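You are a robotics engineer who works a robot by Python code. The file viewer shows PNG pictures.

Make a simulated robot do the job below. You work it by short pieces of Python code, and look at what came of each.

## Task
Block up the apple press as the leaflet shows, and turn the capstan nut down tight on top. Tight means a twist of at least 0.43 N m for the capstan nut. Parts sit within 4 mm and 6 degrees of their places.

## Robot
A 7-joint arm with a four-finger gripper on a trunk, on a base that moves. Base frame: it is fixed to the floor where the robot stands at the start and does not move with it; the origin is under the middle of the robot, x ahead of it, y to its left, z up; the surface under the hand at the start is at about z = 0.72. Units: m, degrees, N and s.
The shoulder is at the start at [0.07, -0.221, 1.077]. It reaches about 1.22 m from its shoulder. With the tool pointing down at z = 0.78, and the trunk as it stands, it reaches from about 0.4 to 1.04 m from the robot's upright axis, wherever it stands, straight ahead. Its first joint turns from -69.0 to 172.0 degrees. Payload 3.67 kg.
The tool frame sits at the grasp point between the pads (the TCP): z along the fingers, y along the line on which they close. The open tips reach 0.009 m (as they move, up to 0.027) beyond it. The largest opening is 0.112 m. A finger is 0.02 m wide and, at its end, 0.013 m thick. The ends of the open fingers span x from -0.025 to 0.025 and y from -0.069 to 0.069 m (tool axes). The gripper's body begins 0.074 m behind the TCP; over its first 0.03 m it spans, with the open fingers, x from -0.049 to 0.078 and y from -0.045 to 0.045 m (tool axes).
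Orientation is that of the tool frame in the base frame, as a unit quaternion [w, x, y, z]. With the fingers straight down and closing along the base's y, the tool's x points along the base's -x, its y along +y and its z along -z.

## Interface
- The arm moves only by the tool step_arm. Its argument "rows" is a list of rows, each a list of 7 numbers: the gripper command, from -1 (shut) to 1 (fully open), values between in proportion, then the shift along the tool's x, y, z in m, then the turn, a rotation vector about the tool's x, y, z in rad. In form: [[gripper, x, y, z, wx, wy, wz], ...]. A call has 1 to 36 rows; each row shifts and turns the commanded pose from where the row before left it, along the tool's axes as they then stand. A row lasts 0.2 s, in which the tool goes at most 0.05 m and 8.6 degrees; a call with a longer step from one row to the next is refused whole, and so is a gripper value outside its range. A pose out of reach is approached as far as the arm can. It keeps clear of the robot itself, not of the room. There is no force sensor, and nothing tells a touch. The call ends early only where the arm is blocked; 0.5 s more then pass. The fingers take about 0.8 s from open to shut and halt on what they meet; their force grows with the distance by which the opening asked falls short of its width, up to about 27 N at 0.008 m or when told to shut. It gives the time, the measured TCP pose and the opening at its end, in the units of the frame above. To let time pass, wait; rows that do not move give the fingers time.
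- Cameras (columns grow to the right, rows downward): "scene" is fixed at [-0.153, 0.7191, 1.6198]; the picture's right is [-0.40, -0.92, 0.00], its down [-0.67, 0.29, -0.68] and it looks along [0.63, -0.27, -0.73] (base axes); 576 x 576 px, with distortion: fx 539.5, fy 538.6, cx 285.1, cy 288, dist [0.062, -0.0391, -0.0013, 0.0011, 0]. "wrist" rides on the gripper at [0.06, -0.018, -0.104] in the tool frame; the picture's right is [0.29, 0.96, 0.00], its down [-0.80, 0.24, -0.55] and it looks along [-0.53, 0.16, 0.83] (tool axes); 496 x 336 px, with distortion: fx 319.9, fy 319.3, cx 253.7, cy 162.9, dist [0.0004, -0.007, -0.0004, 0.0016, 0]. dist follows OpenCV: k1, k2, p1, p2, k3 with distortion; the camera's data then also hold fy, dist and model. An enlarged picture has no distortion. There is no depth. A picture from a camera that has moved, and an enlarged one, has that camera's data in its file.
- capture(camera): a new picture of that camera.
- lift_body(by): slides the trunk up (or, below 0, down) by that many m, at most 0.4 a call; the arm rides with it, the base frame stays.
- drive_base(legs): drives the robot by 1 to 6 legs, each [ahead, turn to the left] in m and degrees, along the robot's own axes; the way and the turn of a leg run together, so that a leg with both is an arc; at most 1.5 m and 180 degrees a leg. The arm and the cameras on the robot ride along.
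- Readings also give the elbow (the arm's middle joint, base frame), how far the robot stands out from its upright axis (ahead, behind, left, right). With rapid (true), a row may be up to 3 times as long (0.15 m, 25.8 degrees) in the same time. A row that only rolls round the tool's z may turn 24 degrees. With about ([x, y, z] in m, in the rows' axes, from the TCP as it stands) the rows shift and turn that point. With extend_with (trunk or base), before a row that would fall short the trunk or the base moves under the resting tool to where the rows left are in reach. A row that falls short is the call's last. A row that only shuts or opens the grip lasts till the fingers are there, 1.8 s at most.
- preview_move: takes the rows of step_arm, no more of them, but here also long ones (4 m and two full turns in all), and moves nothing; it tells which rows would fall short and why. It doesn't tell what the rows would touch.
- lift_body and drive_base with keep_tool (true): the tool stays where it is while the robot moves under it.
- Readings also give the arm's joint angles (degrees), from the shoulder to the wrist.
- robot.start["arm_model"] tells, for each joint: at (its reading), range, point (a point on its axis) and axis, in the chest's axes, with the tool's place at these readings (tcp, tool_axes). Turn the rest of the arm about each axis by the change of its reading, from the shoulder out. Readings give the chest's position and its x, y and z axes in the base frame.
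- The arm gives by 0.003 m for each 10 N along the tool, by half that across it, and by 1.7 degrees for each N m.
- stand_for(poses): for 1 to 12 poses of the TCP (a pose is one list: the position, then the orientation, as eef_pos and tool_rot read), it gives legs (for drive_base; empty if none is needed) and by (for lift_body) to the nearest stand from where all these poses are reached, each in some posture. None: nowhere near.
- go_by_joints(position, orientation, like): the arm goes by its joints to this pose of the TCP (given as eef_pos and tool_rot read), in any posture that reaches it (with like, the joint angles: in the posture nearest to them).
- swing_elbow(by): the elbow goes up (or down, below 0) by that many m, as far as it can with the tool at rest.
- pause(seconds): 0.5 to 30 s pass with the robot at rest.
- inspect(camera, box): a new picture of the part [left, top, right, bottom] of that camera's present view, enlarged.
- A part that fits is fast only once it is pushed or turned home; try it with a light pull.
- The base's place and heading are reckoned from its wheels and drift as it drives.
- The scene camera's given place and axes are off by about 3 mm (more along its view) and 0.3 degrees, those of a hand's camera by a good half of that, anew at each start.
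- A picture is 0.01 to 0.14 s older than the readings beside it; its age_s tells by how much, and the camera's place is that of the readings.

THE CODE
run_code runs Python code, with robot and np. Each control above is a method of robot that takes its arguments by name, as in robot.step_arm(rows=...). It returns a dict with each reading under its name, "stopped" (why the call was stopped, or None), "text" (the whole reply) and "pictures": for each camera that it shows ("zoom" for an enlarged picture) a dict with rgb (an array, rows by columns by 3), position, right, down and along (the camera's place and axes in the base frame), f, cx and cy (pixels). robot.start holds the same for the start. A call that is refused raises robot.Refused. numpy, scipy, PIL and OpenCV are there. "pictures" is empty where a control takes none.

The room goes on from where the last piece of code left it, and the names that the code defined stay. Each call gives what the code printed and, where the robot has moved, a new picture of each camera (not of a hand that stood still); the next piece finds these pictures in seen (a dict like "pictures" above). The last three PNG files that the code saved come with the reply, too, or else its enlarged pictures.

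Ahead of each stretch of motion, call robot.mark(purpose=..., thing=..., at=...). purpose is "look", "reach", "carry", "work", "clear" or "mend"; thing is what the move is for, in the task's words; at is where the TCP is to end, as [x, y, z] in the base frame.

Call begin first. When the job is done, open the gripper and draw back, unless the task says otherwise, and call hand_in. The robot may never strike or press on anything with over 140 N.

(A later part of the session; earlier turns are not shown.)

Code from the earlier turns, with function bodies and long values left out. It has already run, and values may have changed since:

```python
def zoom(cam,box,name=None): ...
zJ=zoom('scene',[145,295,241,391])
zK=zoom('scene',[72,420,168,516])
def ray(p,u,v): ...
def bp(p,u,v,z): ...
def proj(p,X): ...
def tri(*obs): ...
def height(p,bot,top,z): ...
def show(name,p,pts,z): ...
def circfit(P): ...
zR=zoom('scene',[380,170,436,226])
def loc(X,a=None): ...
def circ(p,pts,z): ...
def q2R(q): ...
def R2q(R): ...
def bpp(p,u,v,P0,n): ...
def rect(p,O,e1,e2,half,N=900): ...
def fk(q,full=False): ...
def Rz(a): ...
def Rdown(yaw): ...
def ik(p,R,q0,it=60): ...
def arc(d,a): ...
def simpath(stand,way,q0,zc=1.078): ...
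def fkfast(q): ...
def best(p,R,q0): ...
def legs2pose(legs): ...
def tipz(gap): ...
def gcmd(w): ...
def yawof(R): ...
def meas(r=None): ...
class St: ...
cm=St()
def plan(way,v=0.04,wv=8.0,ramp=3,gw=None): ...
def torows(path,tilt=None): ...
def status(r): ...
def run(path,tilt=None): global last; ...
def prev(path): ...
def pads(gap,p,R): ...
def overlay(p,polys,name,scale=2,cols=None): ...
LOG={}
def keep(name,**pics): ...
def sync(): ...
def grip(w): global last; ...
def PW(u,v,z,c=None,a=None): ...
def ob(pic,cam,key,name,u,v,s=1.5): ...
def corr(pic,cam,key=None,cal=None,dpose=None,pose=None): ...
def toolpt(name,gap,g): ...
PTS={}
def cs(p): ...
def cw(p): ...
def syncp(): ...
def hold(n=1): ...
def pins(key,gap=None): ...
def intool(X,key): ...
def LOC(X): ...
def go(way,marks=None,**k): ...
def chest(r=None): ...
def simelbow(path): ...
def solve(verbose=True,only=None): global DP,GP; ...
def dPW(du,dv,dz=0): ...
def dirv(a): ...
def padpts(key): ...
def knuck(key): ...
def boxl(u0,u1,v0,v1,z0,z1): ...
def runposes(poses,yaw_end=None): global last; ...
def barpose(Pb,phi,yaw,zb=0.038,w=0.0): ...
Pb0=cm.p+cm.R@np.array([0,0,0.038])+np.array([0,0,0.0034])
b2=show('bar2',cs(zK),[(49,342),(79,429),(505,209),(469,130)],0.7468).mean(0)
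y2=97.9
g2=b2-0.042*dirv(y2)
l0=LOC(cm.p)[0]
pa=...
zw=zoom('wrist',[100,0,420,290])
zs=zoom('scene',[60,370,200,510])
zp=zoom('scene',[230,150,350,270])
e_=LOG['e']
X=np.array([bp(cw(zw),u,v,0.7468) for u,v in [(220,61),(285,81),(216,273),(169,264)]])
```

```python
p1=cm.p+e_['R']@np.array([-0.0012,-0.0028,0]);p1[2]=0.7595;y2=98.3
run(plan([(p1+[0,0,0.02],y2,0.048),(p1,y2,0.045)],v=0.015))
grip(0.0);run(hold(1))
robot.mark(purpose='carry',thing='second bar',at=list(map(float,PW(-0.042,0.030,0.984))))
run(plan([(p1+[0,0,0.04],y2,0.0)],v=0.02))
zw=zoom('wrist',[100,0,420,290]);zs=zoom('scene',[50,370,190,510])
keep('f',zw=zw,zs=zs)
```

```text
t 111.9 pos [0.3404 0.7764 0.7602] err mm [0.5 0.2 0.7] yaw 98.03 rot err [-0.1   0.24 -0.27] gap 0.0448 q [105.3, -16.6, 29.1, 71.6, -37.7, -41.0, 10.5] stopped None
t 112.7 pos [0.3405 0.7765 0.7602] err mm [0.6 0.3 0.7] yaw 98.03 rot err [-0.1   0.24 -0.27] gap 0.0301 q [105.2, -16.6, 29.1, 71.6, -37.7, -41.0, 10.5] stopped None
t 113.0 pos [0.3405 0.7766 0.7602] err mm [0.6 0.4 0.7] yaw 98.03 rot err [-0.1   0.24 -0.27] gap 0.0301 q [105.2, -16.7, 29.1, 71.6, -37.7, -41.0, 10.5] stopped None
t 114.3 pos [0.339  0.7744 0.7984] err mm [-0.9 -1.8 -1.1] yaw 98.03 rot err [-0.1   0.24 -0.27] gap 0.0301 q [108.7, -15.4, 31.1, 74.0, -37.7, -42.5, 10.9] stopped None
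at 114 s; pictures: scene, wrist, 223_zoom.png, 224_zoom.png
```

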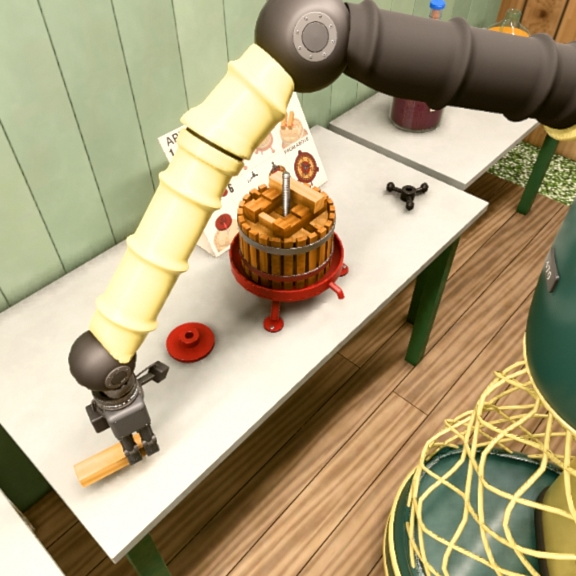

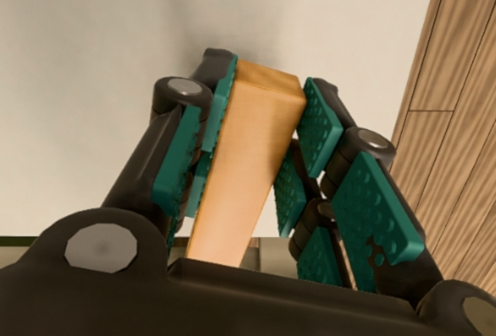

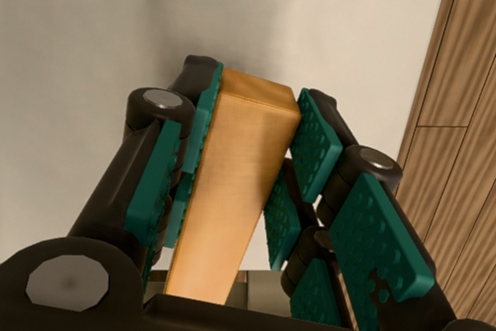

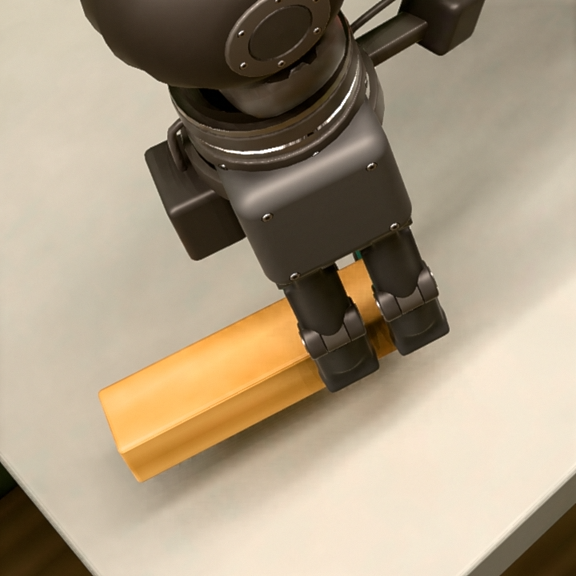

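```python
run(plan([(p1+[0.005,-0.01,0.10],95,0),(PW(-0.09,0.2,1.0),50,0),(PW(-0.046,0.075,1.018),26,0),(PW(-0.0425,0.031,1.002),24.4,0)],v=0.03))
zw=zoom('wrist',[100,0,420,290]);zs=zoom('scene',[230,150,340,260])
keep('g',zw=zw,zs=zs)
```

```text
t 119.2 pos [0.588  0.3857 1.0027] err mm [-0.2 -1.9  0.7] yaw 24.6 rot err [0.15 0.38 0.2 ] gap 0.0301 q [148.3, 7.6, 4.2, 125.5, -20.6, -24.5, 48.5] stopped None
at 119 s; pictures: scene, wrist, 227_zoom.png, 228_zoom.png
```

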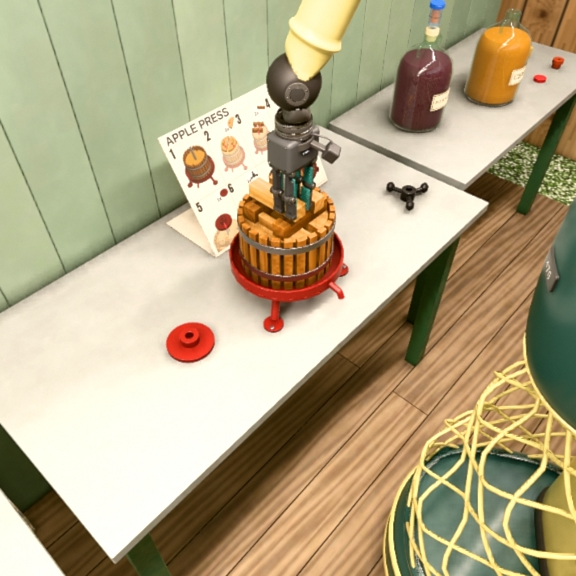

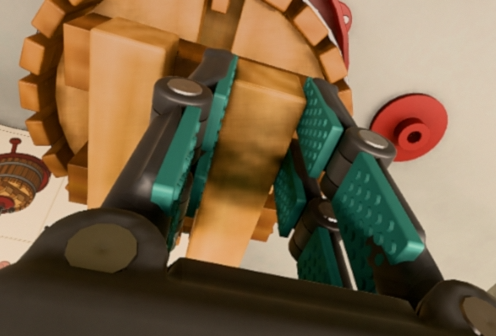

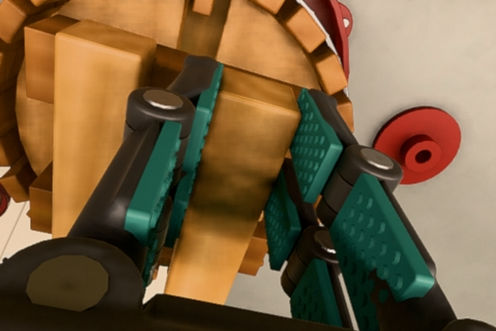

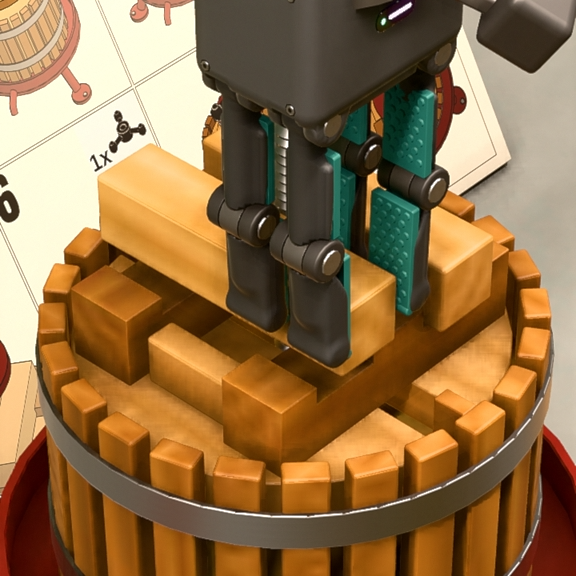

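```python
g_=LOG['g']
print('tcp',LOC(g_['p']),'cm',LOC(cm.p))
print(proj(cs(zs),pins('g')),'obs (331,265) (437,187) (333,130)')
print('tri near corner',LOC(tri((cw(zw),219,93),(cs(zs),397,277))[0]))
for z in (0.990,0.992):
    print('s',LOC(np.array([bp(cs(zs),u,v,z) for u,v in [(98,176),(153,143),(397,277)]])).round(4).tolist())
    print('w',LOC(np.array([bp(cw(zw),u,v,z) for u,v in [(219,93),(302,117),(223,305),(166,293)]])).round(4).tolist())
print('bar1 wrist',LOC(np.array([bp(cw(zw),u,v,0.973) for u,v in [(56,33),(143,56),(52,235)]])),LOC(tri((cw(zw),56,33),(cs(zs),494,235))[0]))
print('blk wrist',LOC(np.array([bp(cw(zw),u,v,0.9525) for u,v in [(25,27),(27,97),(29,190)]])))
print('lands scene',LOC(np.array([bp(cs(zs),u,v,0.9525) for u,v in [(71,290),(127,323),(162,298),(105,264),(222,377),(281,416),(317,390),(257,353)]])))
```

```text
tcp [[-0.0434  0.0294  1.0027]] cm [[-0.0425  0.031   1.002 ]]
[[331.0461 262.2953]
 [437.4395 189.6999]
 [331.678  126.2168]] obs (331,265) (437,187) (333,130)
tri near corner [[-0.0629  0.0142  0.9902]]
s [[0.0596, 0.0436, 0.99], [0.0591, 0.0148, 0.99], [-0.063, 0.0139, 0.99]]
w [[-0.0625, 0.0143, 0.99], [-0.0626, 0.0434, 0.99], [0.0392, 0.0434, 0.99], [0.0385, 0.0153, 0.99]]
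s [[0.0576, 0.0455, 0.992], [0.0571, 0.0168, 0.992], [-0.0647, 0.0159, 0.992]]
w [[-0.0632, 0.0142, 0.992], [-0.0633, 0.0428, 0.992], [0.0368, 0.0428, 0.992], [0.0361, 0.0152, 0.992]]
bar1 wrist [[-0.0608 -0.0437  0.973 ]
 [-0.0618 -0.0141  0.973 ]
 [ 0.034  -0.0436  0.973 ]] [[-0.0622 -0.0422  0.9769]]
blk wrist [[-0.0531 -0.0635  0.9525]
 [-0.0236 -0.0634  0.9525]
 [ 0.0273 -0.0634  0.9525]]
lands scene [[ 0.054   0.0663  0.9525]
 [ 0.0244  0.066   0.9525]
 [ 0.0252  0.0465  0.9525]
 [ 0.0558  0.0464  0.9525]
 [-0.0234  0.0647  0.9525]
 [-0.0542  0.0661  0.9525]
 [-0.0541  0.0466  0.9525]
 [-0.0235  0.046   0.9525]]
at 119 s; pictures: none, as the robot has not moved
```

```python
Pb0=cm.p+cm.R@np.array([0,0,0.040])+dPW(0.0015,0,-0.010)
seq=[(0,0.007,-2),(0,0.003,-4),(0,0.0005,-5),(0,-0.0005,-5),(0.0014,-0.0006,-5),(0.0028,-0.0007,-5),(0.0028,-0.002,-5),(0.0025,-0.004,-3.5)]
runposes([barpose(Pb0+dPW(0,dv,dz),ph,24.4,0.040) for dv,dz,ph in seq])
z1=zoom('scene',[268,190,328,250]);z2=zoom('scene',[238,172,288,222])
```

```text
t 121.1 pos [0.5876 0.393  0.9885] err mm [0.1 0.3 0.6] yaw 24.48 rot err [-0.07  0.27  0.08] gap 0.0301 q [146.1, 3.9, 4.3, 123.8, -20.1, -25.9, 49.9] stopped None
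at 121 s; pictures: scene, wrist, 231_zoom.png, 232_zoom.png
```

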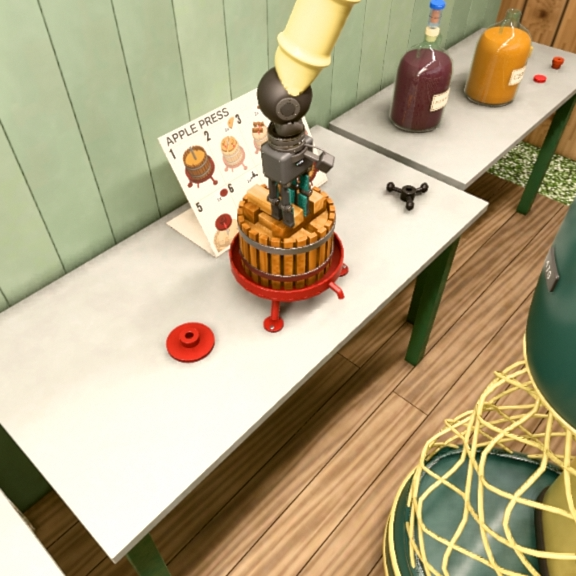

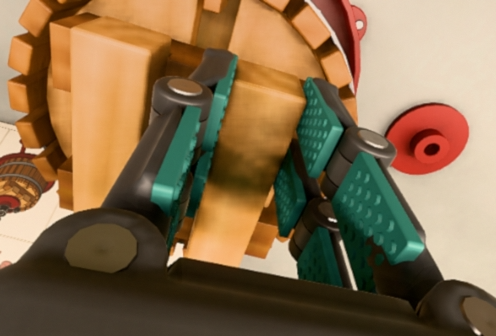

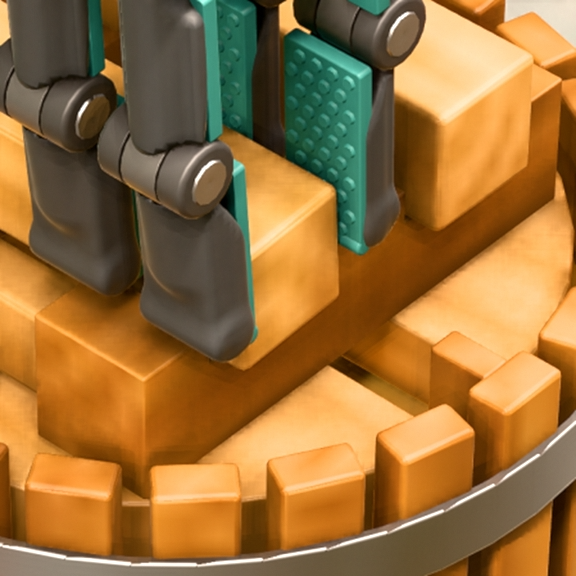

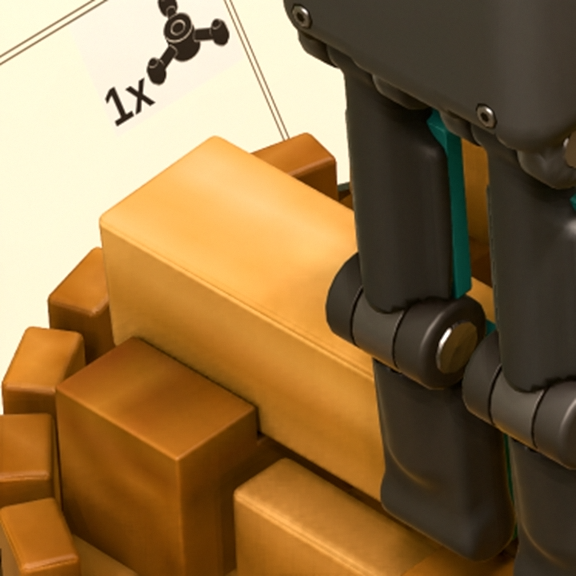

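```python
print(LOC(np.array([bp(cs(z2),u,v,0.9525) for u,v in [(56,386),(178,459),(257,408)]])),LOC(np.array([bp(cs(z1),u,v,0.9525) for u,v in [(35,317),(144,380)]])))
runposes([barpose(Pb0+dPW(0,dv,dz),ph,24.4,0.040) for dv,dz,ph in [(0.002,-0.006,-1.7),(0.0015,-0.0078,0)]],24.4)
robot.mark(purpose='clear',thing='second bar',at=list(map(float,PW(-0.046,0.03,1.01))))
grip(0.038)
zs=zoom('scene',[230,150,340,260]);zw=zoom('wrist',[100,0,420,290])
```

```text
[[0.055  0.0673 0.9525]
 [0.0255 0.0672 0.9525]
 [0.0252 0.0482 0.9525]] [[-0.0241  0.0674  0.9525]
 [-0.0533  0.0668  0.9525]]
t 121.9 pos [0.5877 0.389  0.9884] err mm [-1.2 -0.5  4.2] yaw 24.49 rot err [0.11 0.02 0.09] gap 0.0301 q [146.5, 6.8, 4.1, 125.1, -20.4, -22.8, 48.7] stopped None
t 122.5 pos [0.5891 0.3874 0.9849] err mm [ 0.2 -2.1  0.7] yaw 24.49 rot err [0.11 0.02 0.09] gap 0.0375 q [146.4, 6.7, 4.0, 125.3, -20.5, -22.6, 48.7] stopped None
at 123 s; pictures: scene, wrist, 236_zoom.png, 237_zoom.png
```

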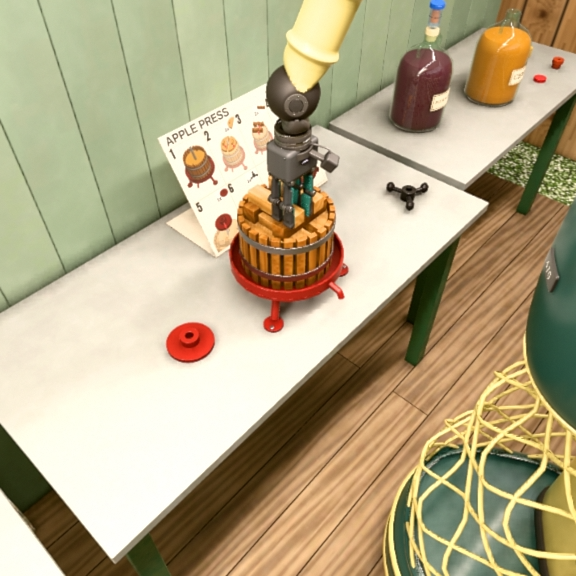

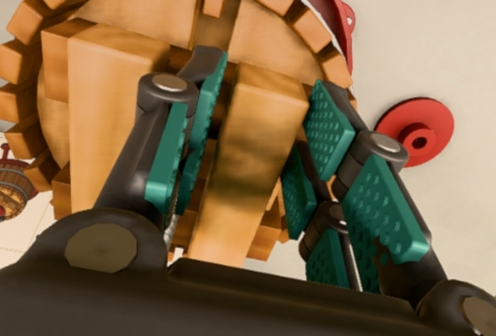

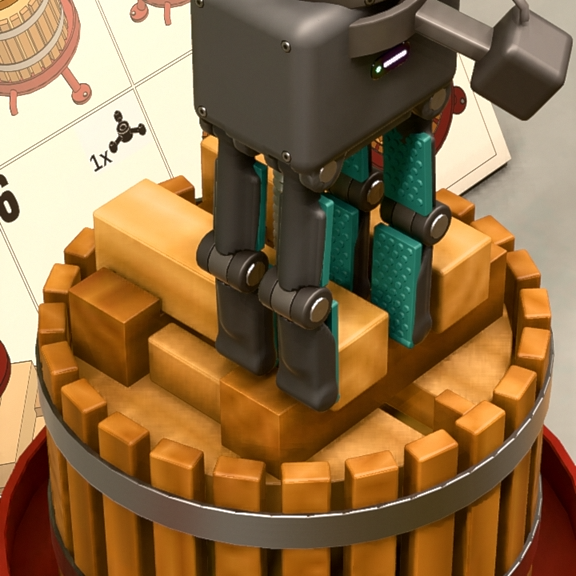

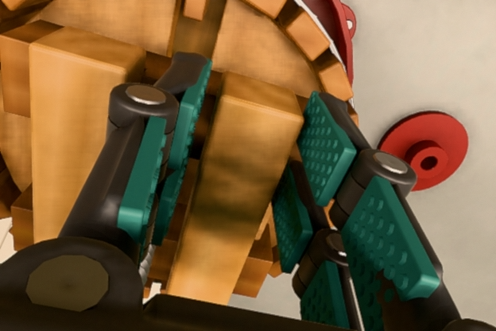

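```python
pl=PTS['plate'].copy()
robot.mark(purpose='reach',thing='pressure plate',at=[float(pl[0]),float(pl[1]),0.758])
l0=LOC(cm.p)[0]
run(plan([(PW(l0[0]-0.001,l0[1],1.006),24.4,0.038),(PW(-0.052,0.06,1.025),24.4,0.045),(PW(-0.01,0.2,0.97),24.4,0.06),((pl[0],pl[1]-0.004,0.86),24.4,0.062),((pl[0],pl[1],0.80),24.4,0.062)],v=0.035))
zw=zoom('wrist',[130,0,400,180]);zs=zoom('scene',[130,260,250,380]);zp=zoom('scene',[230,150,350,270])
keep('h',zw=zw,zs=zs)
```

```text
t 126.1 pos [0.5561 0.6291 0.7985] err mm [-0.4 -0.8 -1.5] yaw 24.49 rot err [-0.25  0.06  0.09] gap 0.0616 q [117.4, -6.6, 11.6, 91.2, -16.1, -27.5, 55.7] stopped None
at 126 s; pictures: scene, wrist, 240_zoom.png, 241_zoom.png, 242_zoom.png
```

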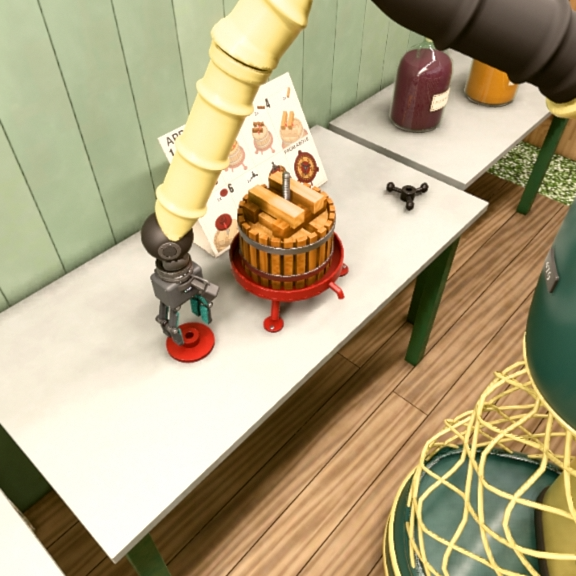

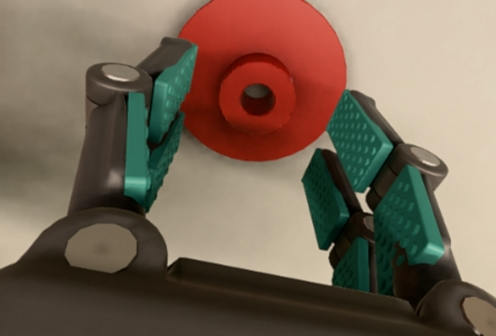

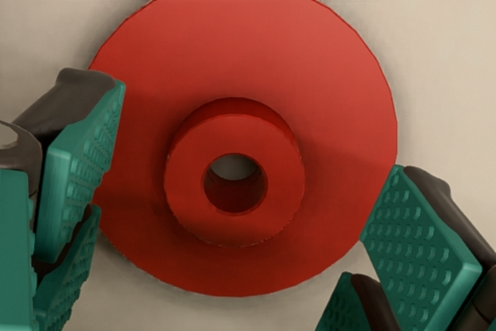

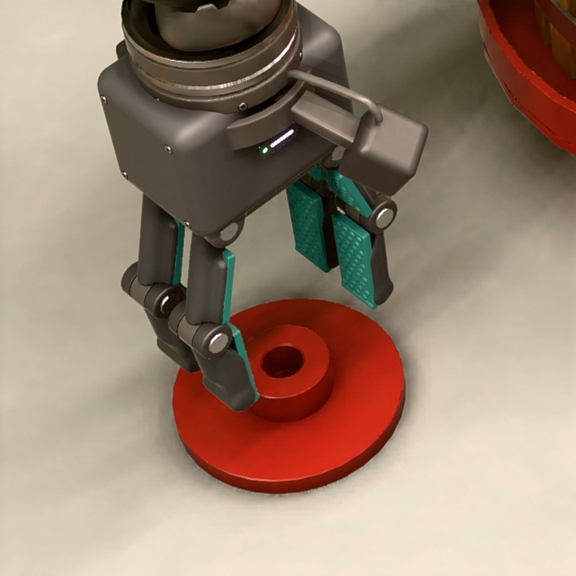

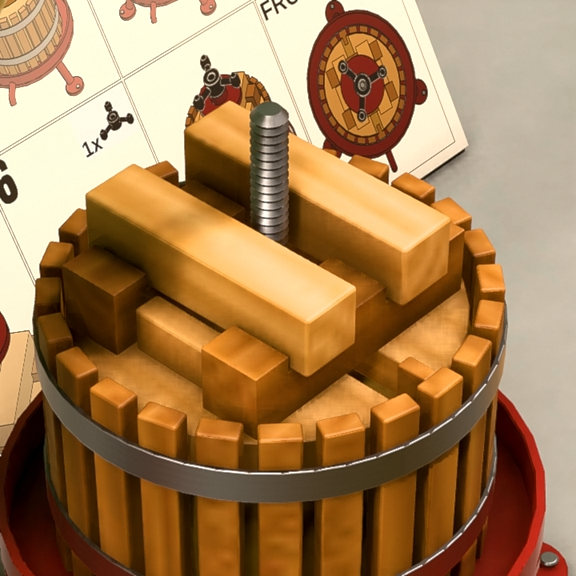

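```python
zp6=zp;h_=LOG['h']
for z in (0.9735,):
    print('bar1',LOC(np.array([bp(cs(zp),u,v,z) for u,v in [(184,128),(231,100),(451,216),(405,251)]])).mean(0),'bar2',LOC(np.array([bp(cs(zp),u,v,z) for u,v in [(85,196),(134,163),(357,286),(306,323)]])).mean(0))
print('bottoms',LOC(np.array([bp(cs(zp),u,v,0.9445) for u,v in [(305,379),(402,306)]])))
print('blocks',LOC(np.array([bp(cs(zp),u,v,0.9525) for u,v in [(201,348),(255,383),(463,231),(62,266),(114,296)]])))
print(tri((cw(zw),235,183),(cs(zJ),264,240.5)))
for z in (0.7455,0.7475):
    c,r_,s=circ(cw(zw),[(164,185),(304,180),(236,113),(234,247),(184,133),(286,133),(183,228),(285,228)],z);c2,r2,s2=circ(cw(zw),[(203,182),(267,184),(236,153),(234,214)],z)
    print(z,c,r_,c2,r2,intool(np.r_[c2,z],'h'))
print(proj(cs(zs),pins('h')),'obs (217,343) (384,217) (228,231)')
```

```text
bar1 [ 0.0017 -0.0298  0.9735] bar2 [0.0001 0.0309 0.9735]
bottoms [[-0.0609  0.0455  0.9445]
 [-0.0597 -0.0154  0.9445]]
blocks [[-0.0238  0.0665  0.9525]
 [-0.0542  0.0675  0.9525]
 [-0.0526 -0.0625  0.9525]
 [ 0.0548  0.0673  0.9525]
 [ 0.0251  0.0667  0.9525]]
(array([0.5551, 0.6302, 0.7475]), [0.0001, 0.0001])
0.7455 [0.5563 0.631 ] 0.020002349301342124 [0.5561 0.6311] 0.009072388650680612 [[-0.0009  0.002   0.053 ]]
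0.7475 [0.5557 0.6305] 0.019745150215517628 [0.5554 0.6306] 0.008955731850417032 [[-0.0002  0.0018  0.051 ]]
[[218.0561 340.364 ]
 [383.388  216.5202]
 [227.8064 230.0273]] obs (217,343) (384,217) (228,231)
at 126 s; pictures: none, as the robot has not moved
```

```python
p1=cm.p+h_['R']@np.array([-0.0003,0.0015,0])+[0,0,-0.040]
run(plan([(p1+[0,0,0.02],24.4,0.058),(p1,24.4,0.055)],v=0.015))
grip(0.0);run(hold(1))
robot.mark(purpose='carry',thing='pressure plate',at=list(map(float,PW(0,0,1.011))))
run(plan([(p1+[0,0,0.04],24.4,0.0)],v=0.02))
zw=zoom('wrist',[130,20,400,200]);zs=zoom('scene',[130,260,250,380])
keep('i',zw=zw,zs=zs)
```

```text
t 127.5 pos [0.5551 0.6326 0.7602] err mm [-1.   1.2  0.2] yaw 24.49 rot err [-0.36  0.04  0.09] gap 0.0557 q [113.6, -7.3, 10.7, 88.8, -16.0, -26.1, 55.5] stopped None
t 128.6 pos [0.556  0.631  0.7594] err mm [-0.1 -0.4 -0.6] yaw 24.49 rot err [-0.11 -0.02  0.09] gap 0.0377 q [113.6, -7.4, 10.6, 88.9, -16.0, -25.7, 55.5] stopped None
t 128.9 pos [0.5558 0.6311 0.7594] err mm [-0.3 -0.3 -0.6] yaw 24.49 rot err [-0.11 -0.02  0.09] gap 0.0377 q [113.6, -7.4, 10.6, 88.9, -16.0, -25.7, 55.6] stopped None
t 130.3 pos [0.5561 0.6312 0.7989] err mm [-0.  -0.2 -1.1] yaw 24.49 rot err [-0.16  0.2   0.09] gap 0.0377 q [117.5, -6.7, 11.3, 91.2, -15.3, -27.4, 54.9] stopped None
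at 130 s; pictures: scene, wrist, 248_zoom.png, 249_zoom.png
```

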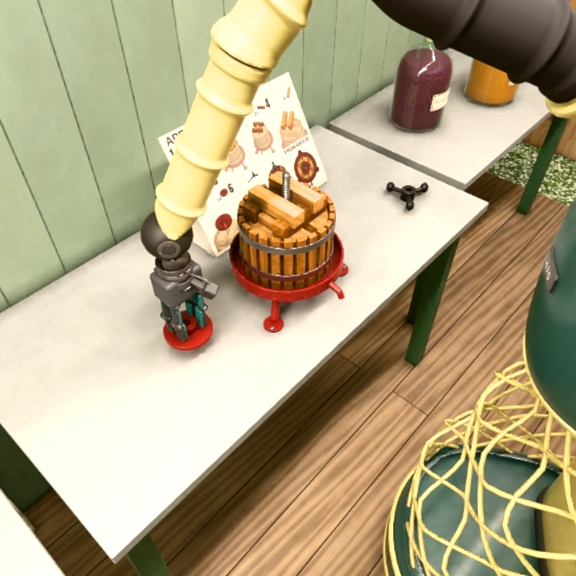

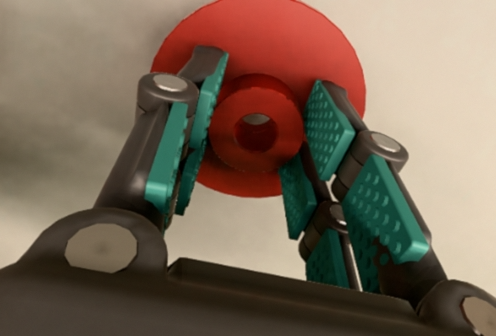

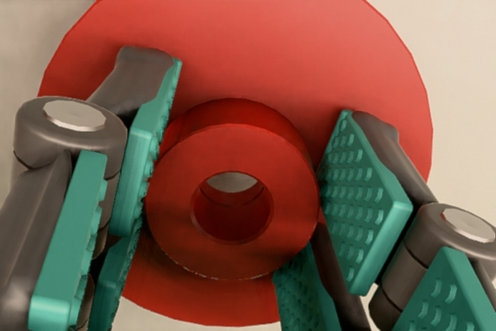

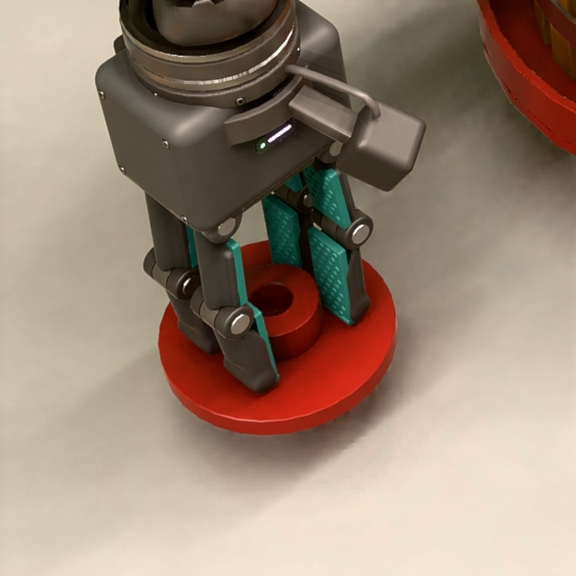

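```python
i_=LOG['i']
for dz in (0.011,0.013):
    z=i_['p'][2]-dz
    c,r_,s=circ(cw(zw),[(144,205),(319,200),(235,123),(228,281),(170,147),(298,148),(170,258),(292,258)],z);c2,r2,s2=circ(cw(zw),[(191,207),(273,207),(233,171),(231,243)],z)
    print(r_,r2,intool(np.r_[c,z],'i'),intool(np.r_[c2,z],'i'))
run(plan([(p1+[0.003,-0.004,0.10],24.4,0),(PW(0.01,0.16,1.05),24.4,0),(PW(0,0.03,1.085),24.4,0),(PW(0,0,1.069),24.4,0)],v=0.03,ramp=3))
zw=zoom('wrist',[60,0,460,270]);zs=zoom('scene',[235,115,345,225])
keep('j',zw=zw,zs=zs)
```

```text
0.019163244185766447 0.008891364557946788 [[ 0.0029 -0.0028  0.011 ]] [[ 0.0029 -0.0027  0.011 ]]
0.019502606154251038 0.009048821768715338 [[ 0.0019 -0.0025  0.013 ]] [[ 0.0018 -0.0024  0.013 ]]
t 134.4 pos [0.6399 0.3765 1.0688] err mm [ 0.2 -0.3 -0.2] yaw 24.49 rot err [-0.16  0.2   0.09] gap 0.0377 q [154.1, 12.9, 2.3, 121.7, -22.6, -34.6, 45.4] stopped None
at 134 s; pictures: scene, wrist, 252_zoom.png, 253_zoom.png
```

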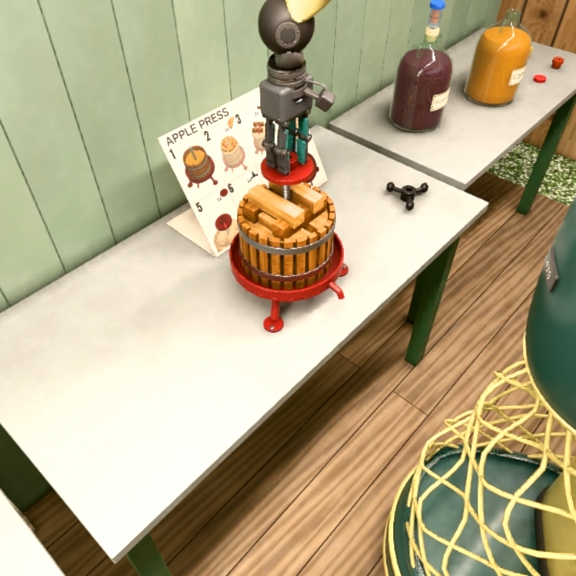

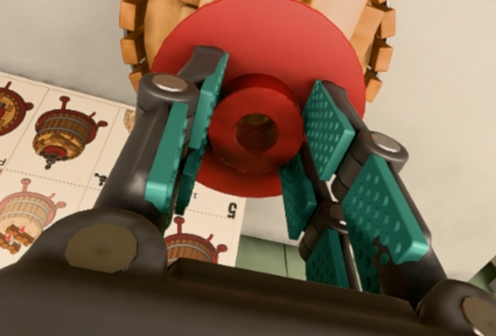

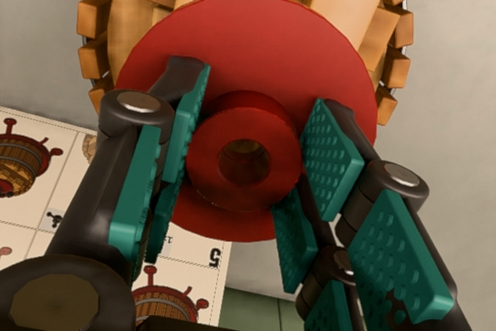

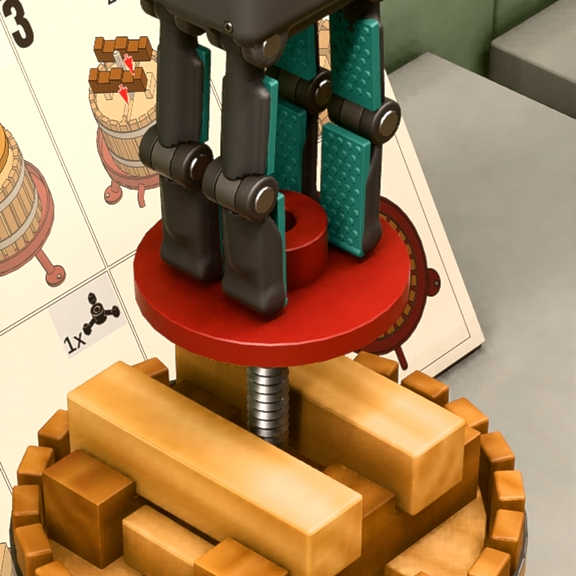

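```python
j_=LOG['j'];wp=seen['wrist']
zh=zoom('wrist',[200,80,320,180])
print('tcp',LOC(j_['p']))
print(proj(cs(zs),pins('j')),'obs (263,199) (388,121) (270,47)')
for dz in (0.011,0.013):
    z=j_['p'][2]-dz
    print(dz,'full',intool(bp(cw(wp),256,132,z),'j'),'zw',intool(bp(cw(zw),245,162,z),'j'),LOC(bp(cw(zw),245,162,z)))
for dz in (0.030,0.032):
    z=j_['p'][2]-dz
    c,r_,s=circ(cs(zs),[(134,280),(145,307),(180,332),(225,343),(270,346),(325,341),(375,320),(402,295),(412,265),(402,232),(145,246)],z);print('scene disc',r_,s,LOC(np.r_[c,z]))
    c,r_,s=circ(cw(zw),[(119,80),(140,36),(180,8),(300,4),(345,38),(372,85),(377,125),(185,230),(230,241),(268,240)],z);print('wrist disc',r_,s,LOC(np.r_[c,z]))
```

```text
tcp [[ 0.0001 -0.0004  1.0688]]
[[261.6985 197.8887]
 [385.5992 121.7193]
 [267.7479  44.8745]] obs (263,199) (388,121) (270,47)
0.011 full [[ 0.0037 -0.0026  0.011 ]] zw [[ 0.0037 -0.0022  0.011 ]] [[-0.0037 -0.0026  1.0578]]
0.013 full [[ 0.0027 -0.0023  0.013 ]] zw [[ 0.0027 -0.0019  0.013 ]] [[-0.0027 -0.0023  1.0558]]
scene disc 0.05001714146600046 0.001214200582668816 [[-0.0035  0.0015  1.0388]]
wrist disc 0.048283740727372106 0.0003500286815665176 [[-0.0023 -0.0027  1.0388]]
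scene disc 0.050188426990060576 0.0012183586568212828 [[-0.0015 -0.0007  1.0368]]
wrist disc 0.049017891381680646 0.0003553508414018827 [[-0.0014 -0.0024  1.0368]]
at 134 s; pictures: 255_zoom.png
```

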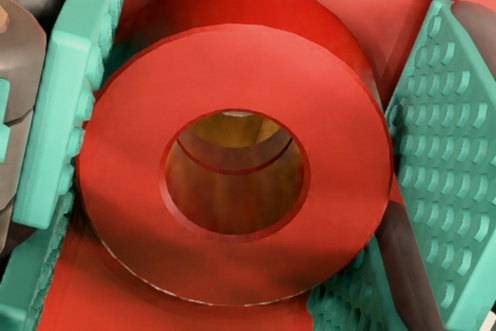

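```python
p1=cm.p+dPW(0.0004,0.0024,0)
run(plan([(p1+[0,0,-0.004],24.4,0),(p1+[0,0,-0.017],24.4,0)],v=0.006,ramp=2))
zh=zoom('wrist',[200,80,320,180]);zs=zoom('scene',[235,115,345,225])
```

```text
t 135.7 pos [0.6382 0.3784 1.0534] err mm [-0.8 -0.7  1.4] yaw 24.49 rot err [-0.16  0.2   0.09] gap 0.0377 q [152.5, 12.5, 2.1, 121.7, -22.7, -32.9, 45.6] stopped None
at 136 s; pictures: scene, wrist, 257_zoom.png, 258_zoom.png
```

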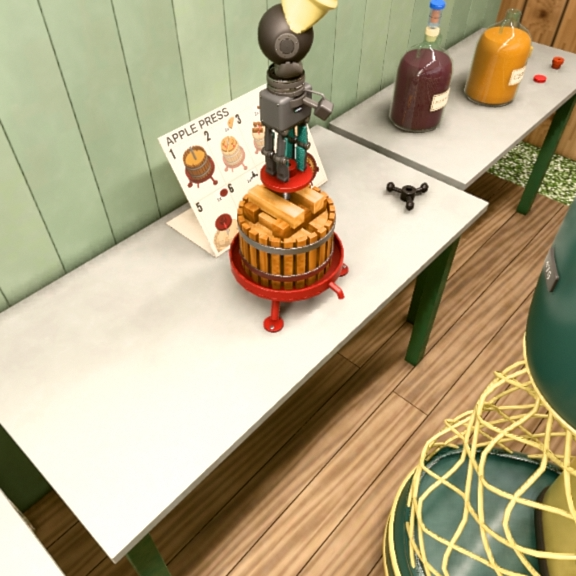

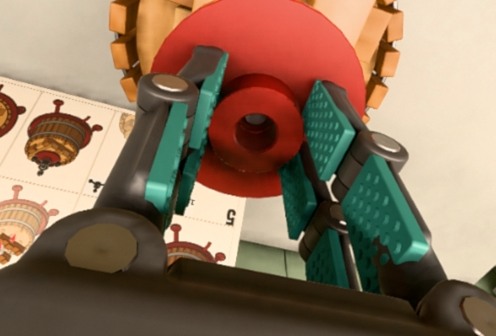

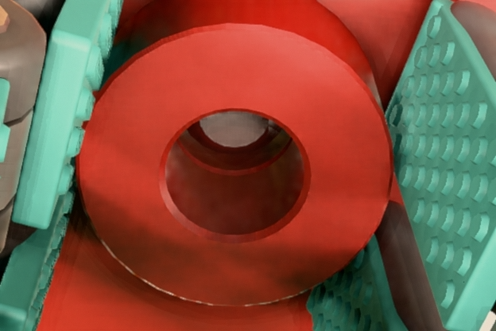

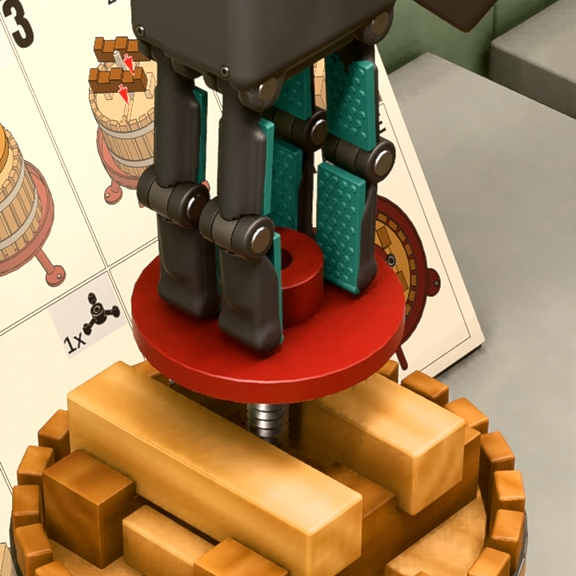

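```python
run(plan([((p1[0],p1[1],1.0135),24.4,0)],v=0.01,ramp=2))
zh=zoom('wrist',[180,70,330,190]);zs=zoom('scene',[235,135,345,245]);keep('k',zw=zh,zs=zs)
```

```text
t 137.0 pos [0.6388 0.3774 1.0161] err mm [-0.2 -1.7  2.6] yaw 24.49 rot err [-0.14  0.09  0.09] gap 0.0377 q [148.8, 11.7, 1.5, 121.9, -23.0, -28.8, 45.7] stopped None
at 137 s; pictures: scene, wrist, 261_zoom.png, 262_zoom.png
```

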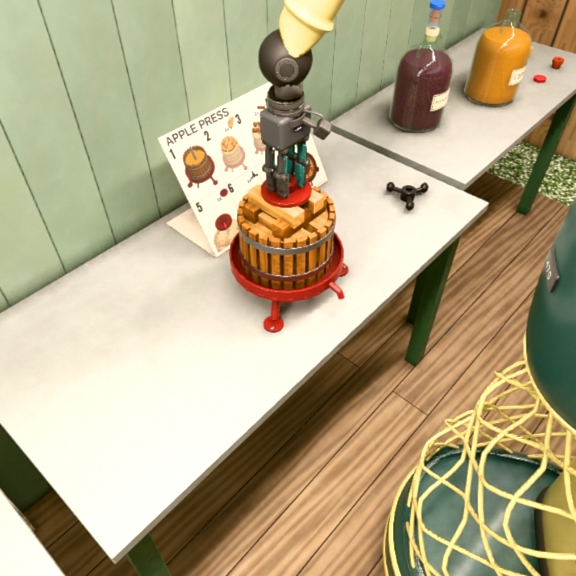

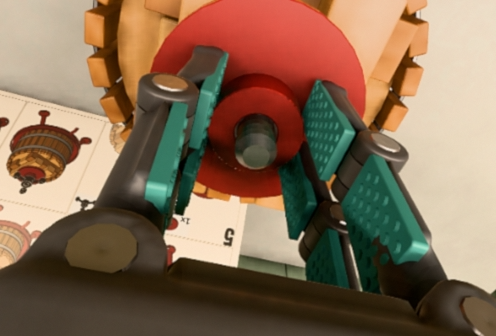

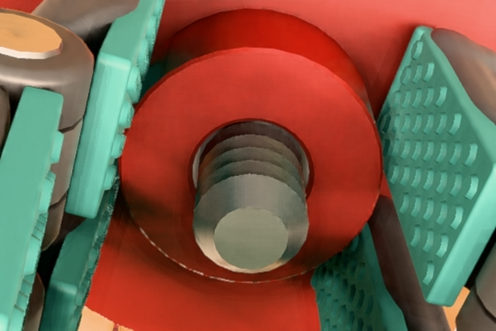

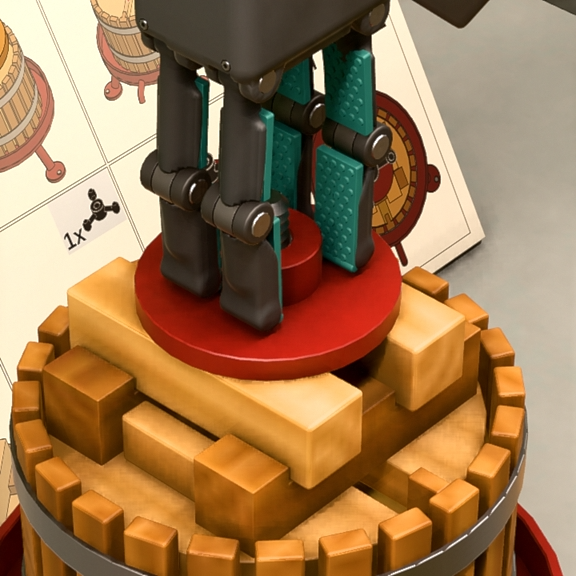

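```python
zR2=zoom('scene',[382,172,434,218])
def ring(c,r,z,n=48): a=np.linspace(0,2*np.pi,n);return np.c_[c[0]+r*np.cos(a),c[1]+r*np.sin(a),np.full(n,z)]
cR=cs(zR)
for z in (0.749,0.7505,0.752):
    print(z,circ(cR,[(222,195),(370,203),(292,156),(298,243),(245,168),(350,174),(243,226),(348,231)],z)[:2],circ(cR,[(264,197),(332,200),(297,177),(298,219)],z)[:2])
    P=np.array([bp(cR,u,v,z) for u,v in [(113,133),(463,143),(317,323)]]);cc=circfit(P);print('   knobs',cc[:2],np.degrees(np.arctan2(P[:,1]-cc[0][1],P[:,0]-cc[0][0])))
print('bottom',circ(cR,[(208,290),(222,313),(245,326),(268,331),(345,314),(354,298)],0.7205))
def nutmodel(c,z0,a0,H=0.030,za=0.020,ra=0.006,rk=0.052):
    P=[ring(c,0.019,z0),ring(c,0.019,z0+H),ring(c,0.0088,z0+H)]
    for k in range(3):
        d=dirv(a0+120*k);n=dirv(a0+120*k+90);C3=np.r_[c,z0+za];t=np.linspace(0,2*np.pi,24)[:,None]
        for r_ in (0.0185,0.041):P.append(C3+d*r_+ra*(np.cos(t)*n+np.sin(t)*np.array([0,0,1.])))
        kc=(C3+d*rk)[:2];P+=[ring(kc,0.0112,z0+za+0.004),ring(kc,0.0112,z0+za-0.004),ring(kc,0.006,z0+za+0.011)]
    return P
overlay(cs(zR2),nutmodel(np.array([0.8003,-0.0462]),0.7205,34),'o1.png')
```

```text
0.749 (array([ 0.7997, -0.0444]), np.float64(0.018591785761500987)) (array([ 0.8   , -0.0451]), np.float64(0.008898197777805419))
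   knobs (array([ 0.8001, -0.0452]), np.float64(0.052389649908860345)) [ 34.3045 -86.462  153.3757]
0.7505 (array([ 0.7981, -0.0431]), np.float64(0.018559871113268216)) (array([ 0.7984, -0.0438]), np.float64(0.008882923136838161))
   knobs (array([ 0.7985, -0.0439]), np.float64(0.05229971786737654)) [ 34.3045 -86.462  153.3757]
0.752 (array([ 0.7965, -0.0418]), np.float64(0.018527956465031196)) (array([ 0.7968, -0.0425]), np.float64(0.00886764849587589))
   knobs (array([ 0.7969, -0.0426]), np.float64(0.052209785825883814)) [ 34.3045 -86.462  153.3757]
bottom (array([ 0.7993, -0.0444]), np.float64(0.019106233640487812), np.float64(0.0003034554126752416))
at 137 s; pictures: o1.png
```

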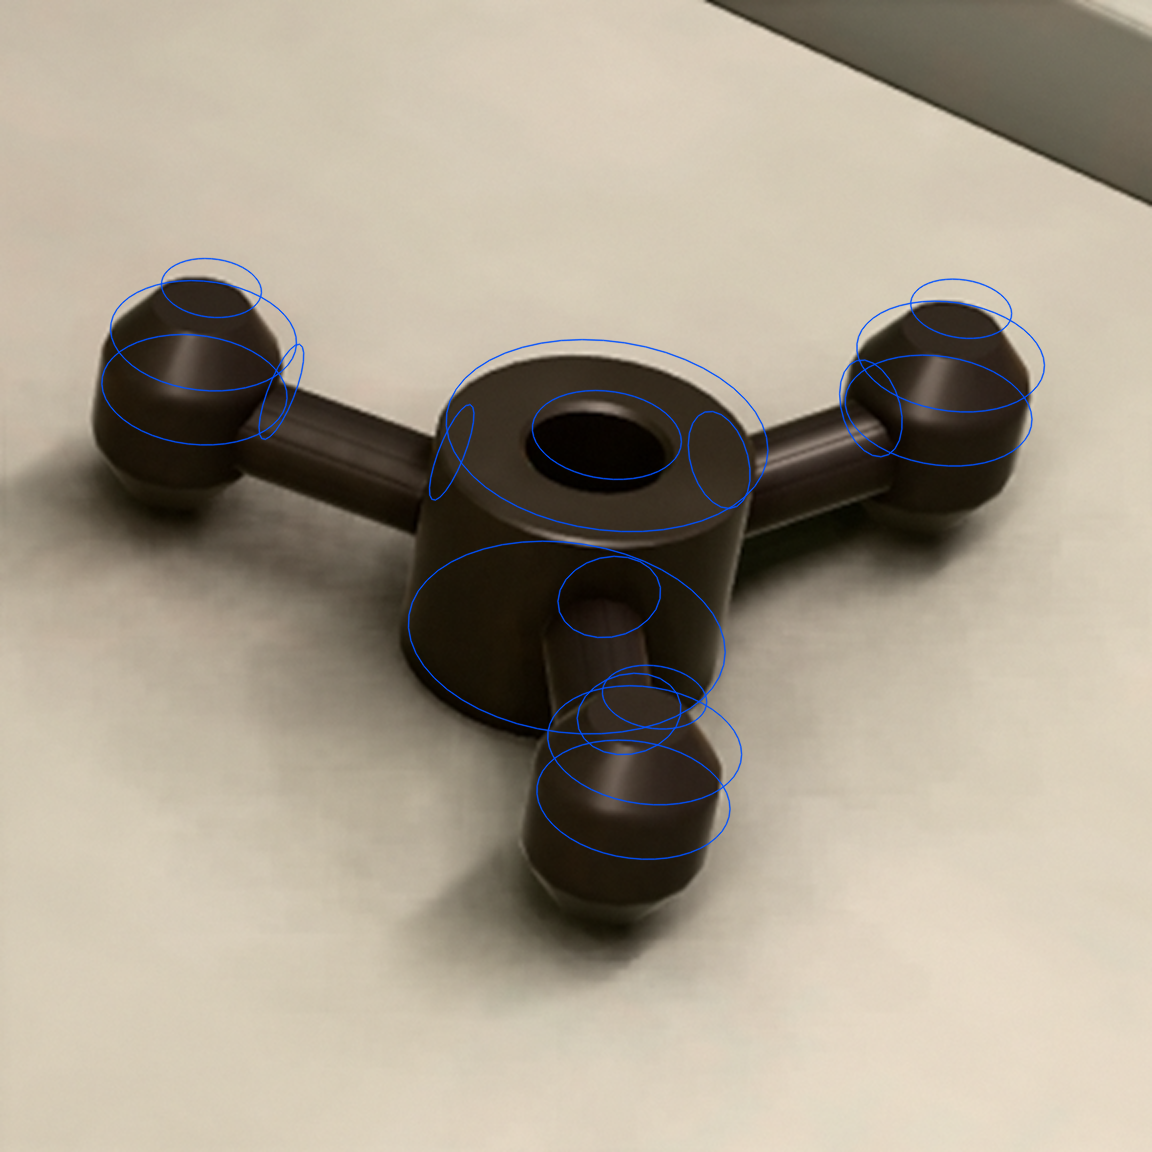

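```python
def nutmodel(c,z0,a0,H=0.029,za=0.0160,ra=0.006,rk=0.052):
    P=[ring(c,0.019,z0),ring(c,0.019,z0+H),ring(c,0.0088,z0+H)]
    for k in range(3):
        d=dirv(a0+120*k);n=dirv(a0+120*k+90);C3=np.r_[c,z0+za];t=np.linspace(0,2*np.pi,24)[:,None]
        for r_ in (0.0185,0.041):P.append(C3+d*r_+ra*(np.cos(t)*n+np.sin(t)*np.array([0,0,1.])))
        kc=(C3+d*rk)[:2];P+=[ring(kc,0.011,z0+za+0.0055),ring(kc,0.011,z0+za-0.0055),ring(kc,0.0055,z0+za+0.013)]
    return P
overlay(cs(zR2),nutmodel(np.array([0.7994,-0.0444]),0.7205,33.8),'o1.png')
```

```text
at 137 s; pictures: o1.png
```

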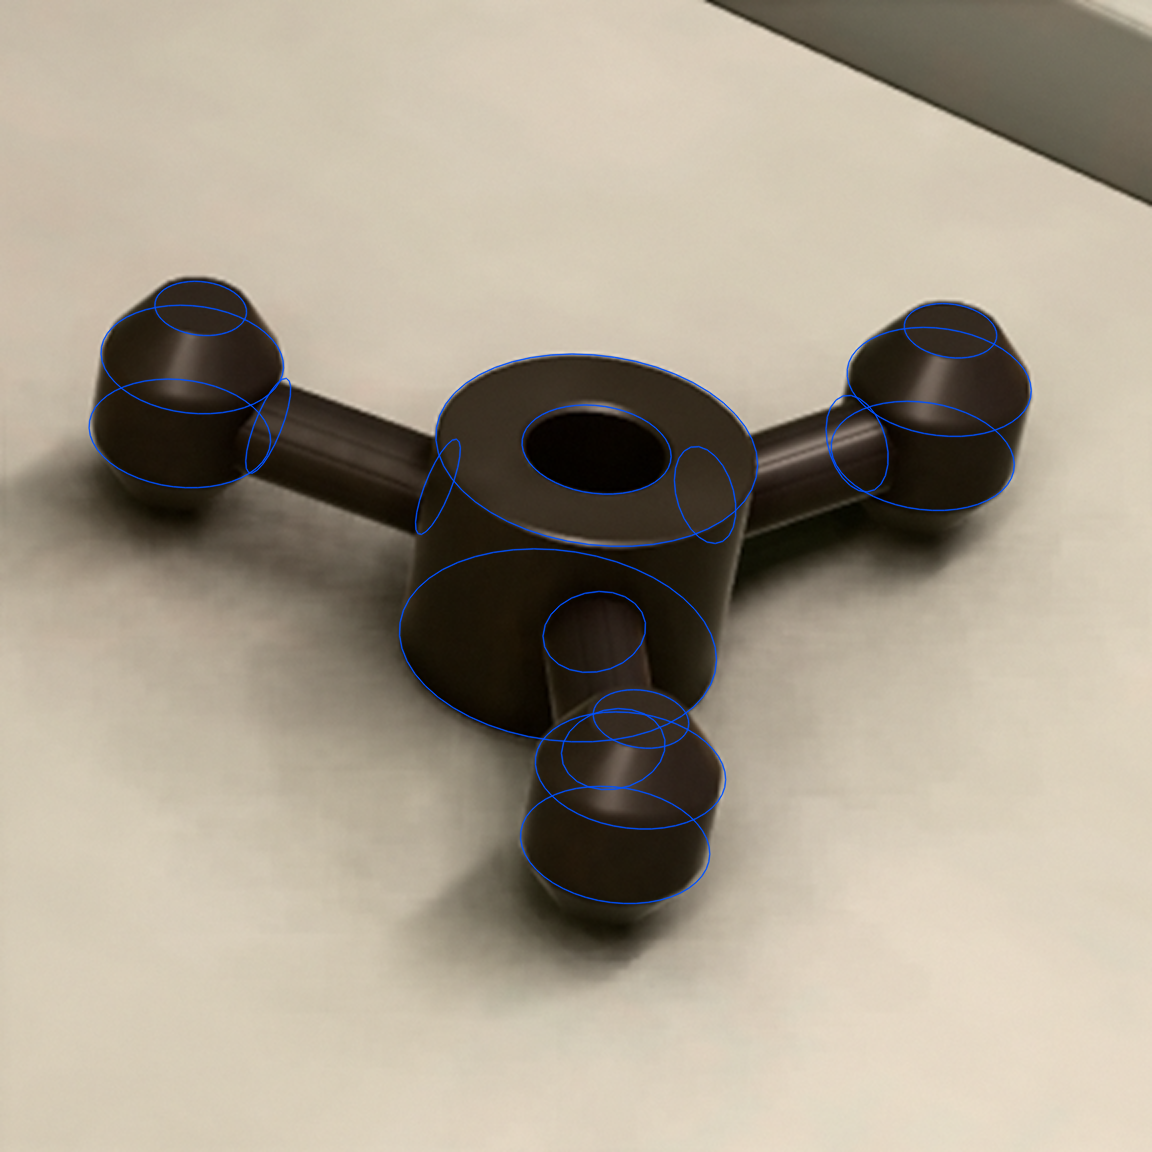

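```python
robot.mark(purpose='clear',thing='pressure plate',at=list(map(float,PW(0,0,1.06))))
grip(0.05)
nt=np.array([0.7994,-0.0444])
robot.mark(purpose='reach',thing='capstan nut',at=[0.7994,-0.0444,0.770])
pa=plan([((cm.p[0],cm.p[1],1.052),24.4,0.05),(PW(0,-0.04,1.075),32,0.05),(PW(0.0,-0.24,0.99),80,0.05),((nt[0]-0.003,nt[1]+0.008,0.86),120,0.05),((nt[0],nt[1],0.805),123.8,0.05)],v=0.036)
simelbow(pa);prev(pa)
```

```text
t 138.1 pos [0.6392 0.3782 1.0139] err mm [ 0.2 -0.9  0.4] yaw 24.49 rot err [-0.16  0.2   0.09] gap 0.0491 q [148.6, 11.6, 1.5, 121.9, -23.0, -28.5, 45.7] stopped None
0 [150.  12.   2. 122. -23. -29.  46.] 0.0 [0.5351 0.1344 1.6479]
4 [159.  22.  -4. 126. -34. -35.  29.] 0.0 [0.5607 0.0179 1.6634]
8 [162.  35. -15. 129. -53. -33.   2.] 0.0 [ 0.626  -0.0798  1.6162]
12 [169.  46. -31. 129. -68. -33. -26.] 0.0 [ 0.6531 -0.1816  1.564 ]
16 [169.  52. -45. 124. -75. -25. -53.] 0.0 [ 0.6783 -0.2175  1.5147]
19 [162.  57. -42. 121. -83. -22. -51.] 0.0 [ 0.7106 -0.2096  1.4699]
20 every row is in reach
at 138 s; pictures: scene, wrist
```

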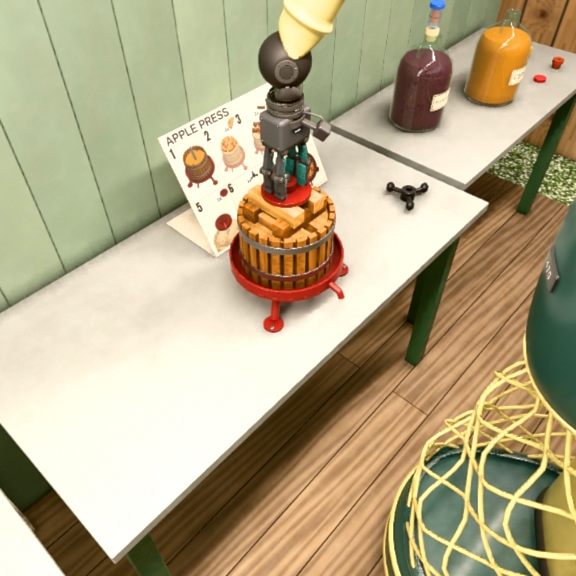

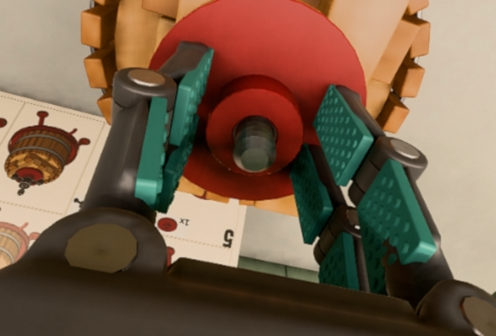

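```python
run(pa)
zw=zoom('wrist',[110,0,410,200]);zs=zoom('scene',[360,130,456,226]);zp=zoom('scene',[240,155,336,251])
keep('l',zw=zw,zs=zs)
```

```text
t 142.7 pos [ 0.7982 -0.0494  0.8069] err mm [-1.2 -5.   1.9] yaw 123.79 rot err [-0.2   0.36 -0.01] gap 0.0491 q [150.2, 48.3, -40.5, 121.5, -66.0, -10.9, -62.6] stopped None
at 143 s; pictures: scene, wrist, 269_zoom.png, 270_zoom.png, 271_zoom.png
```

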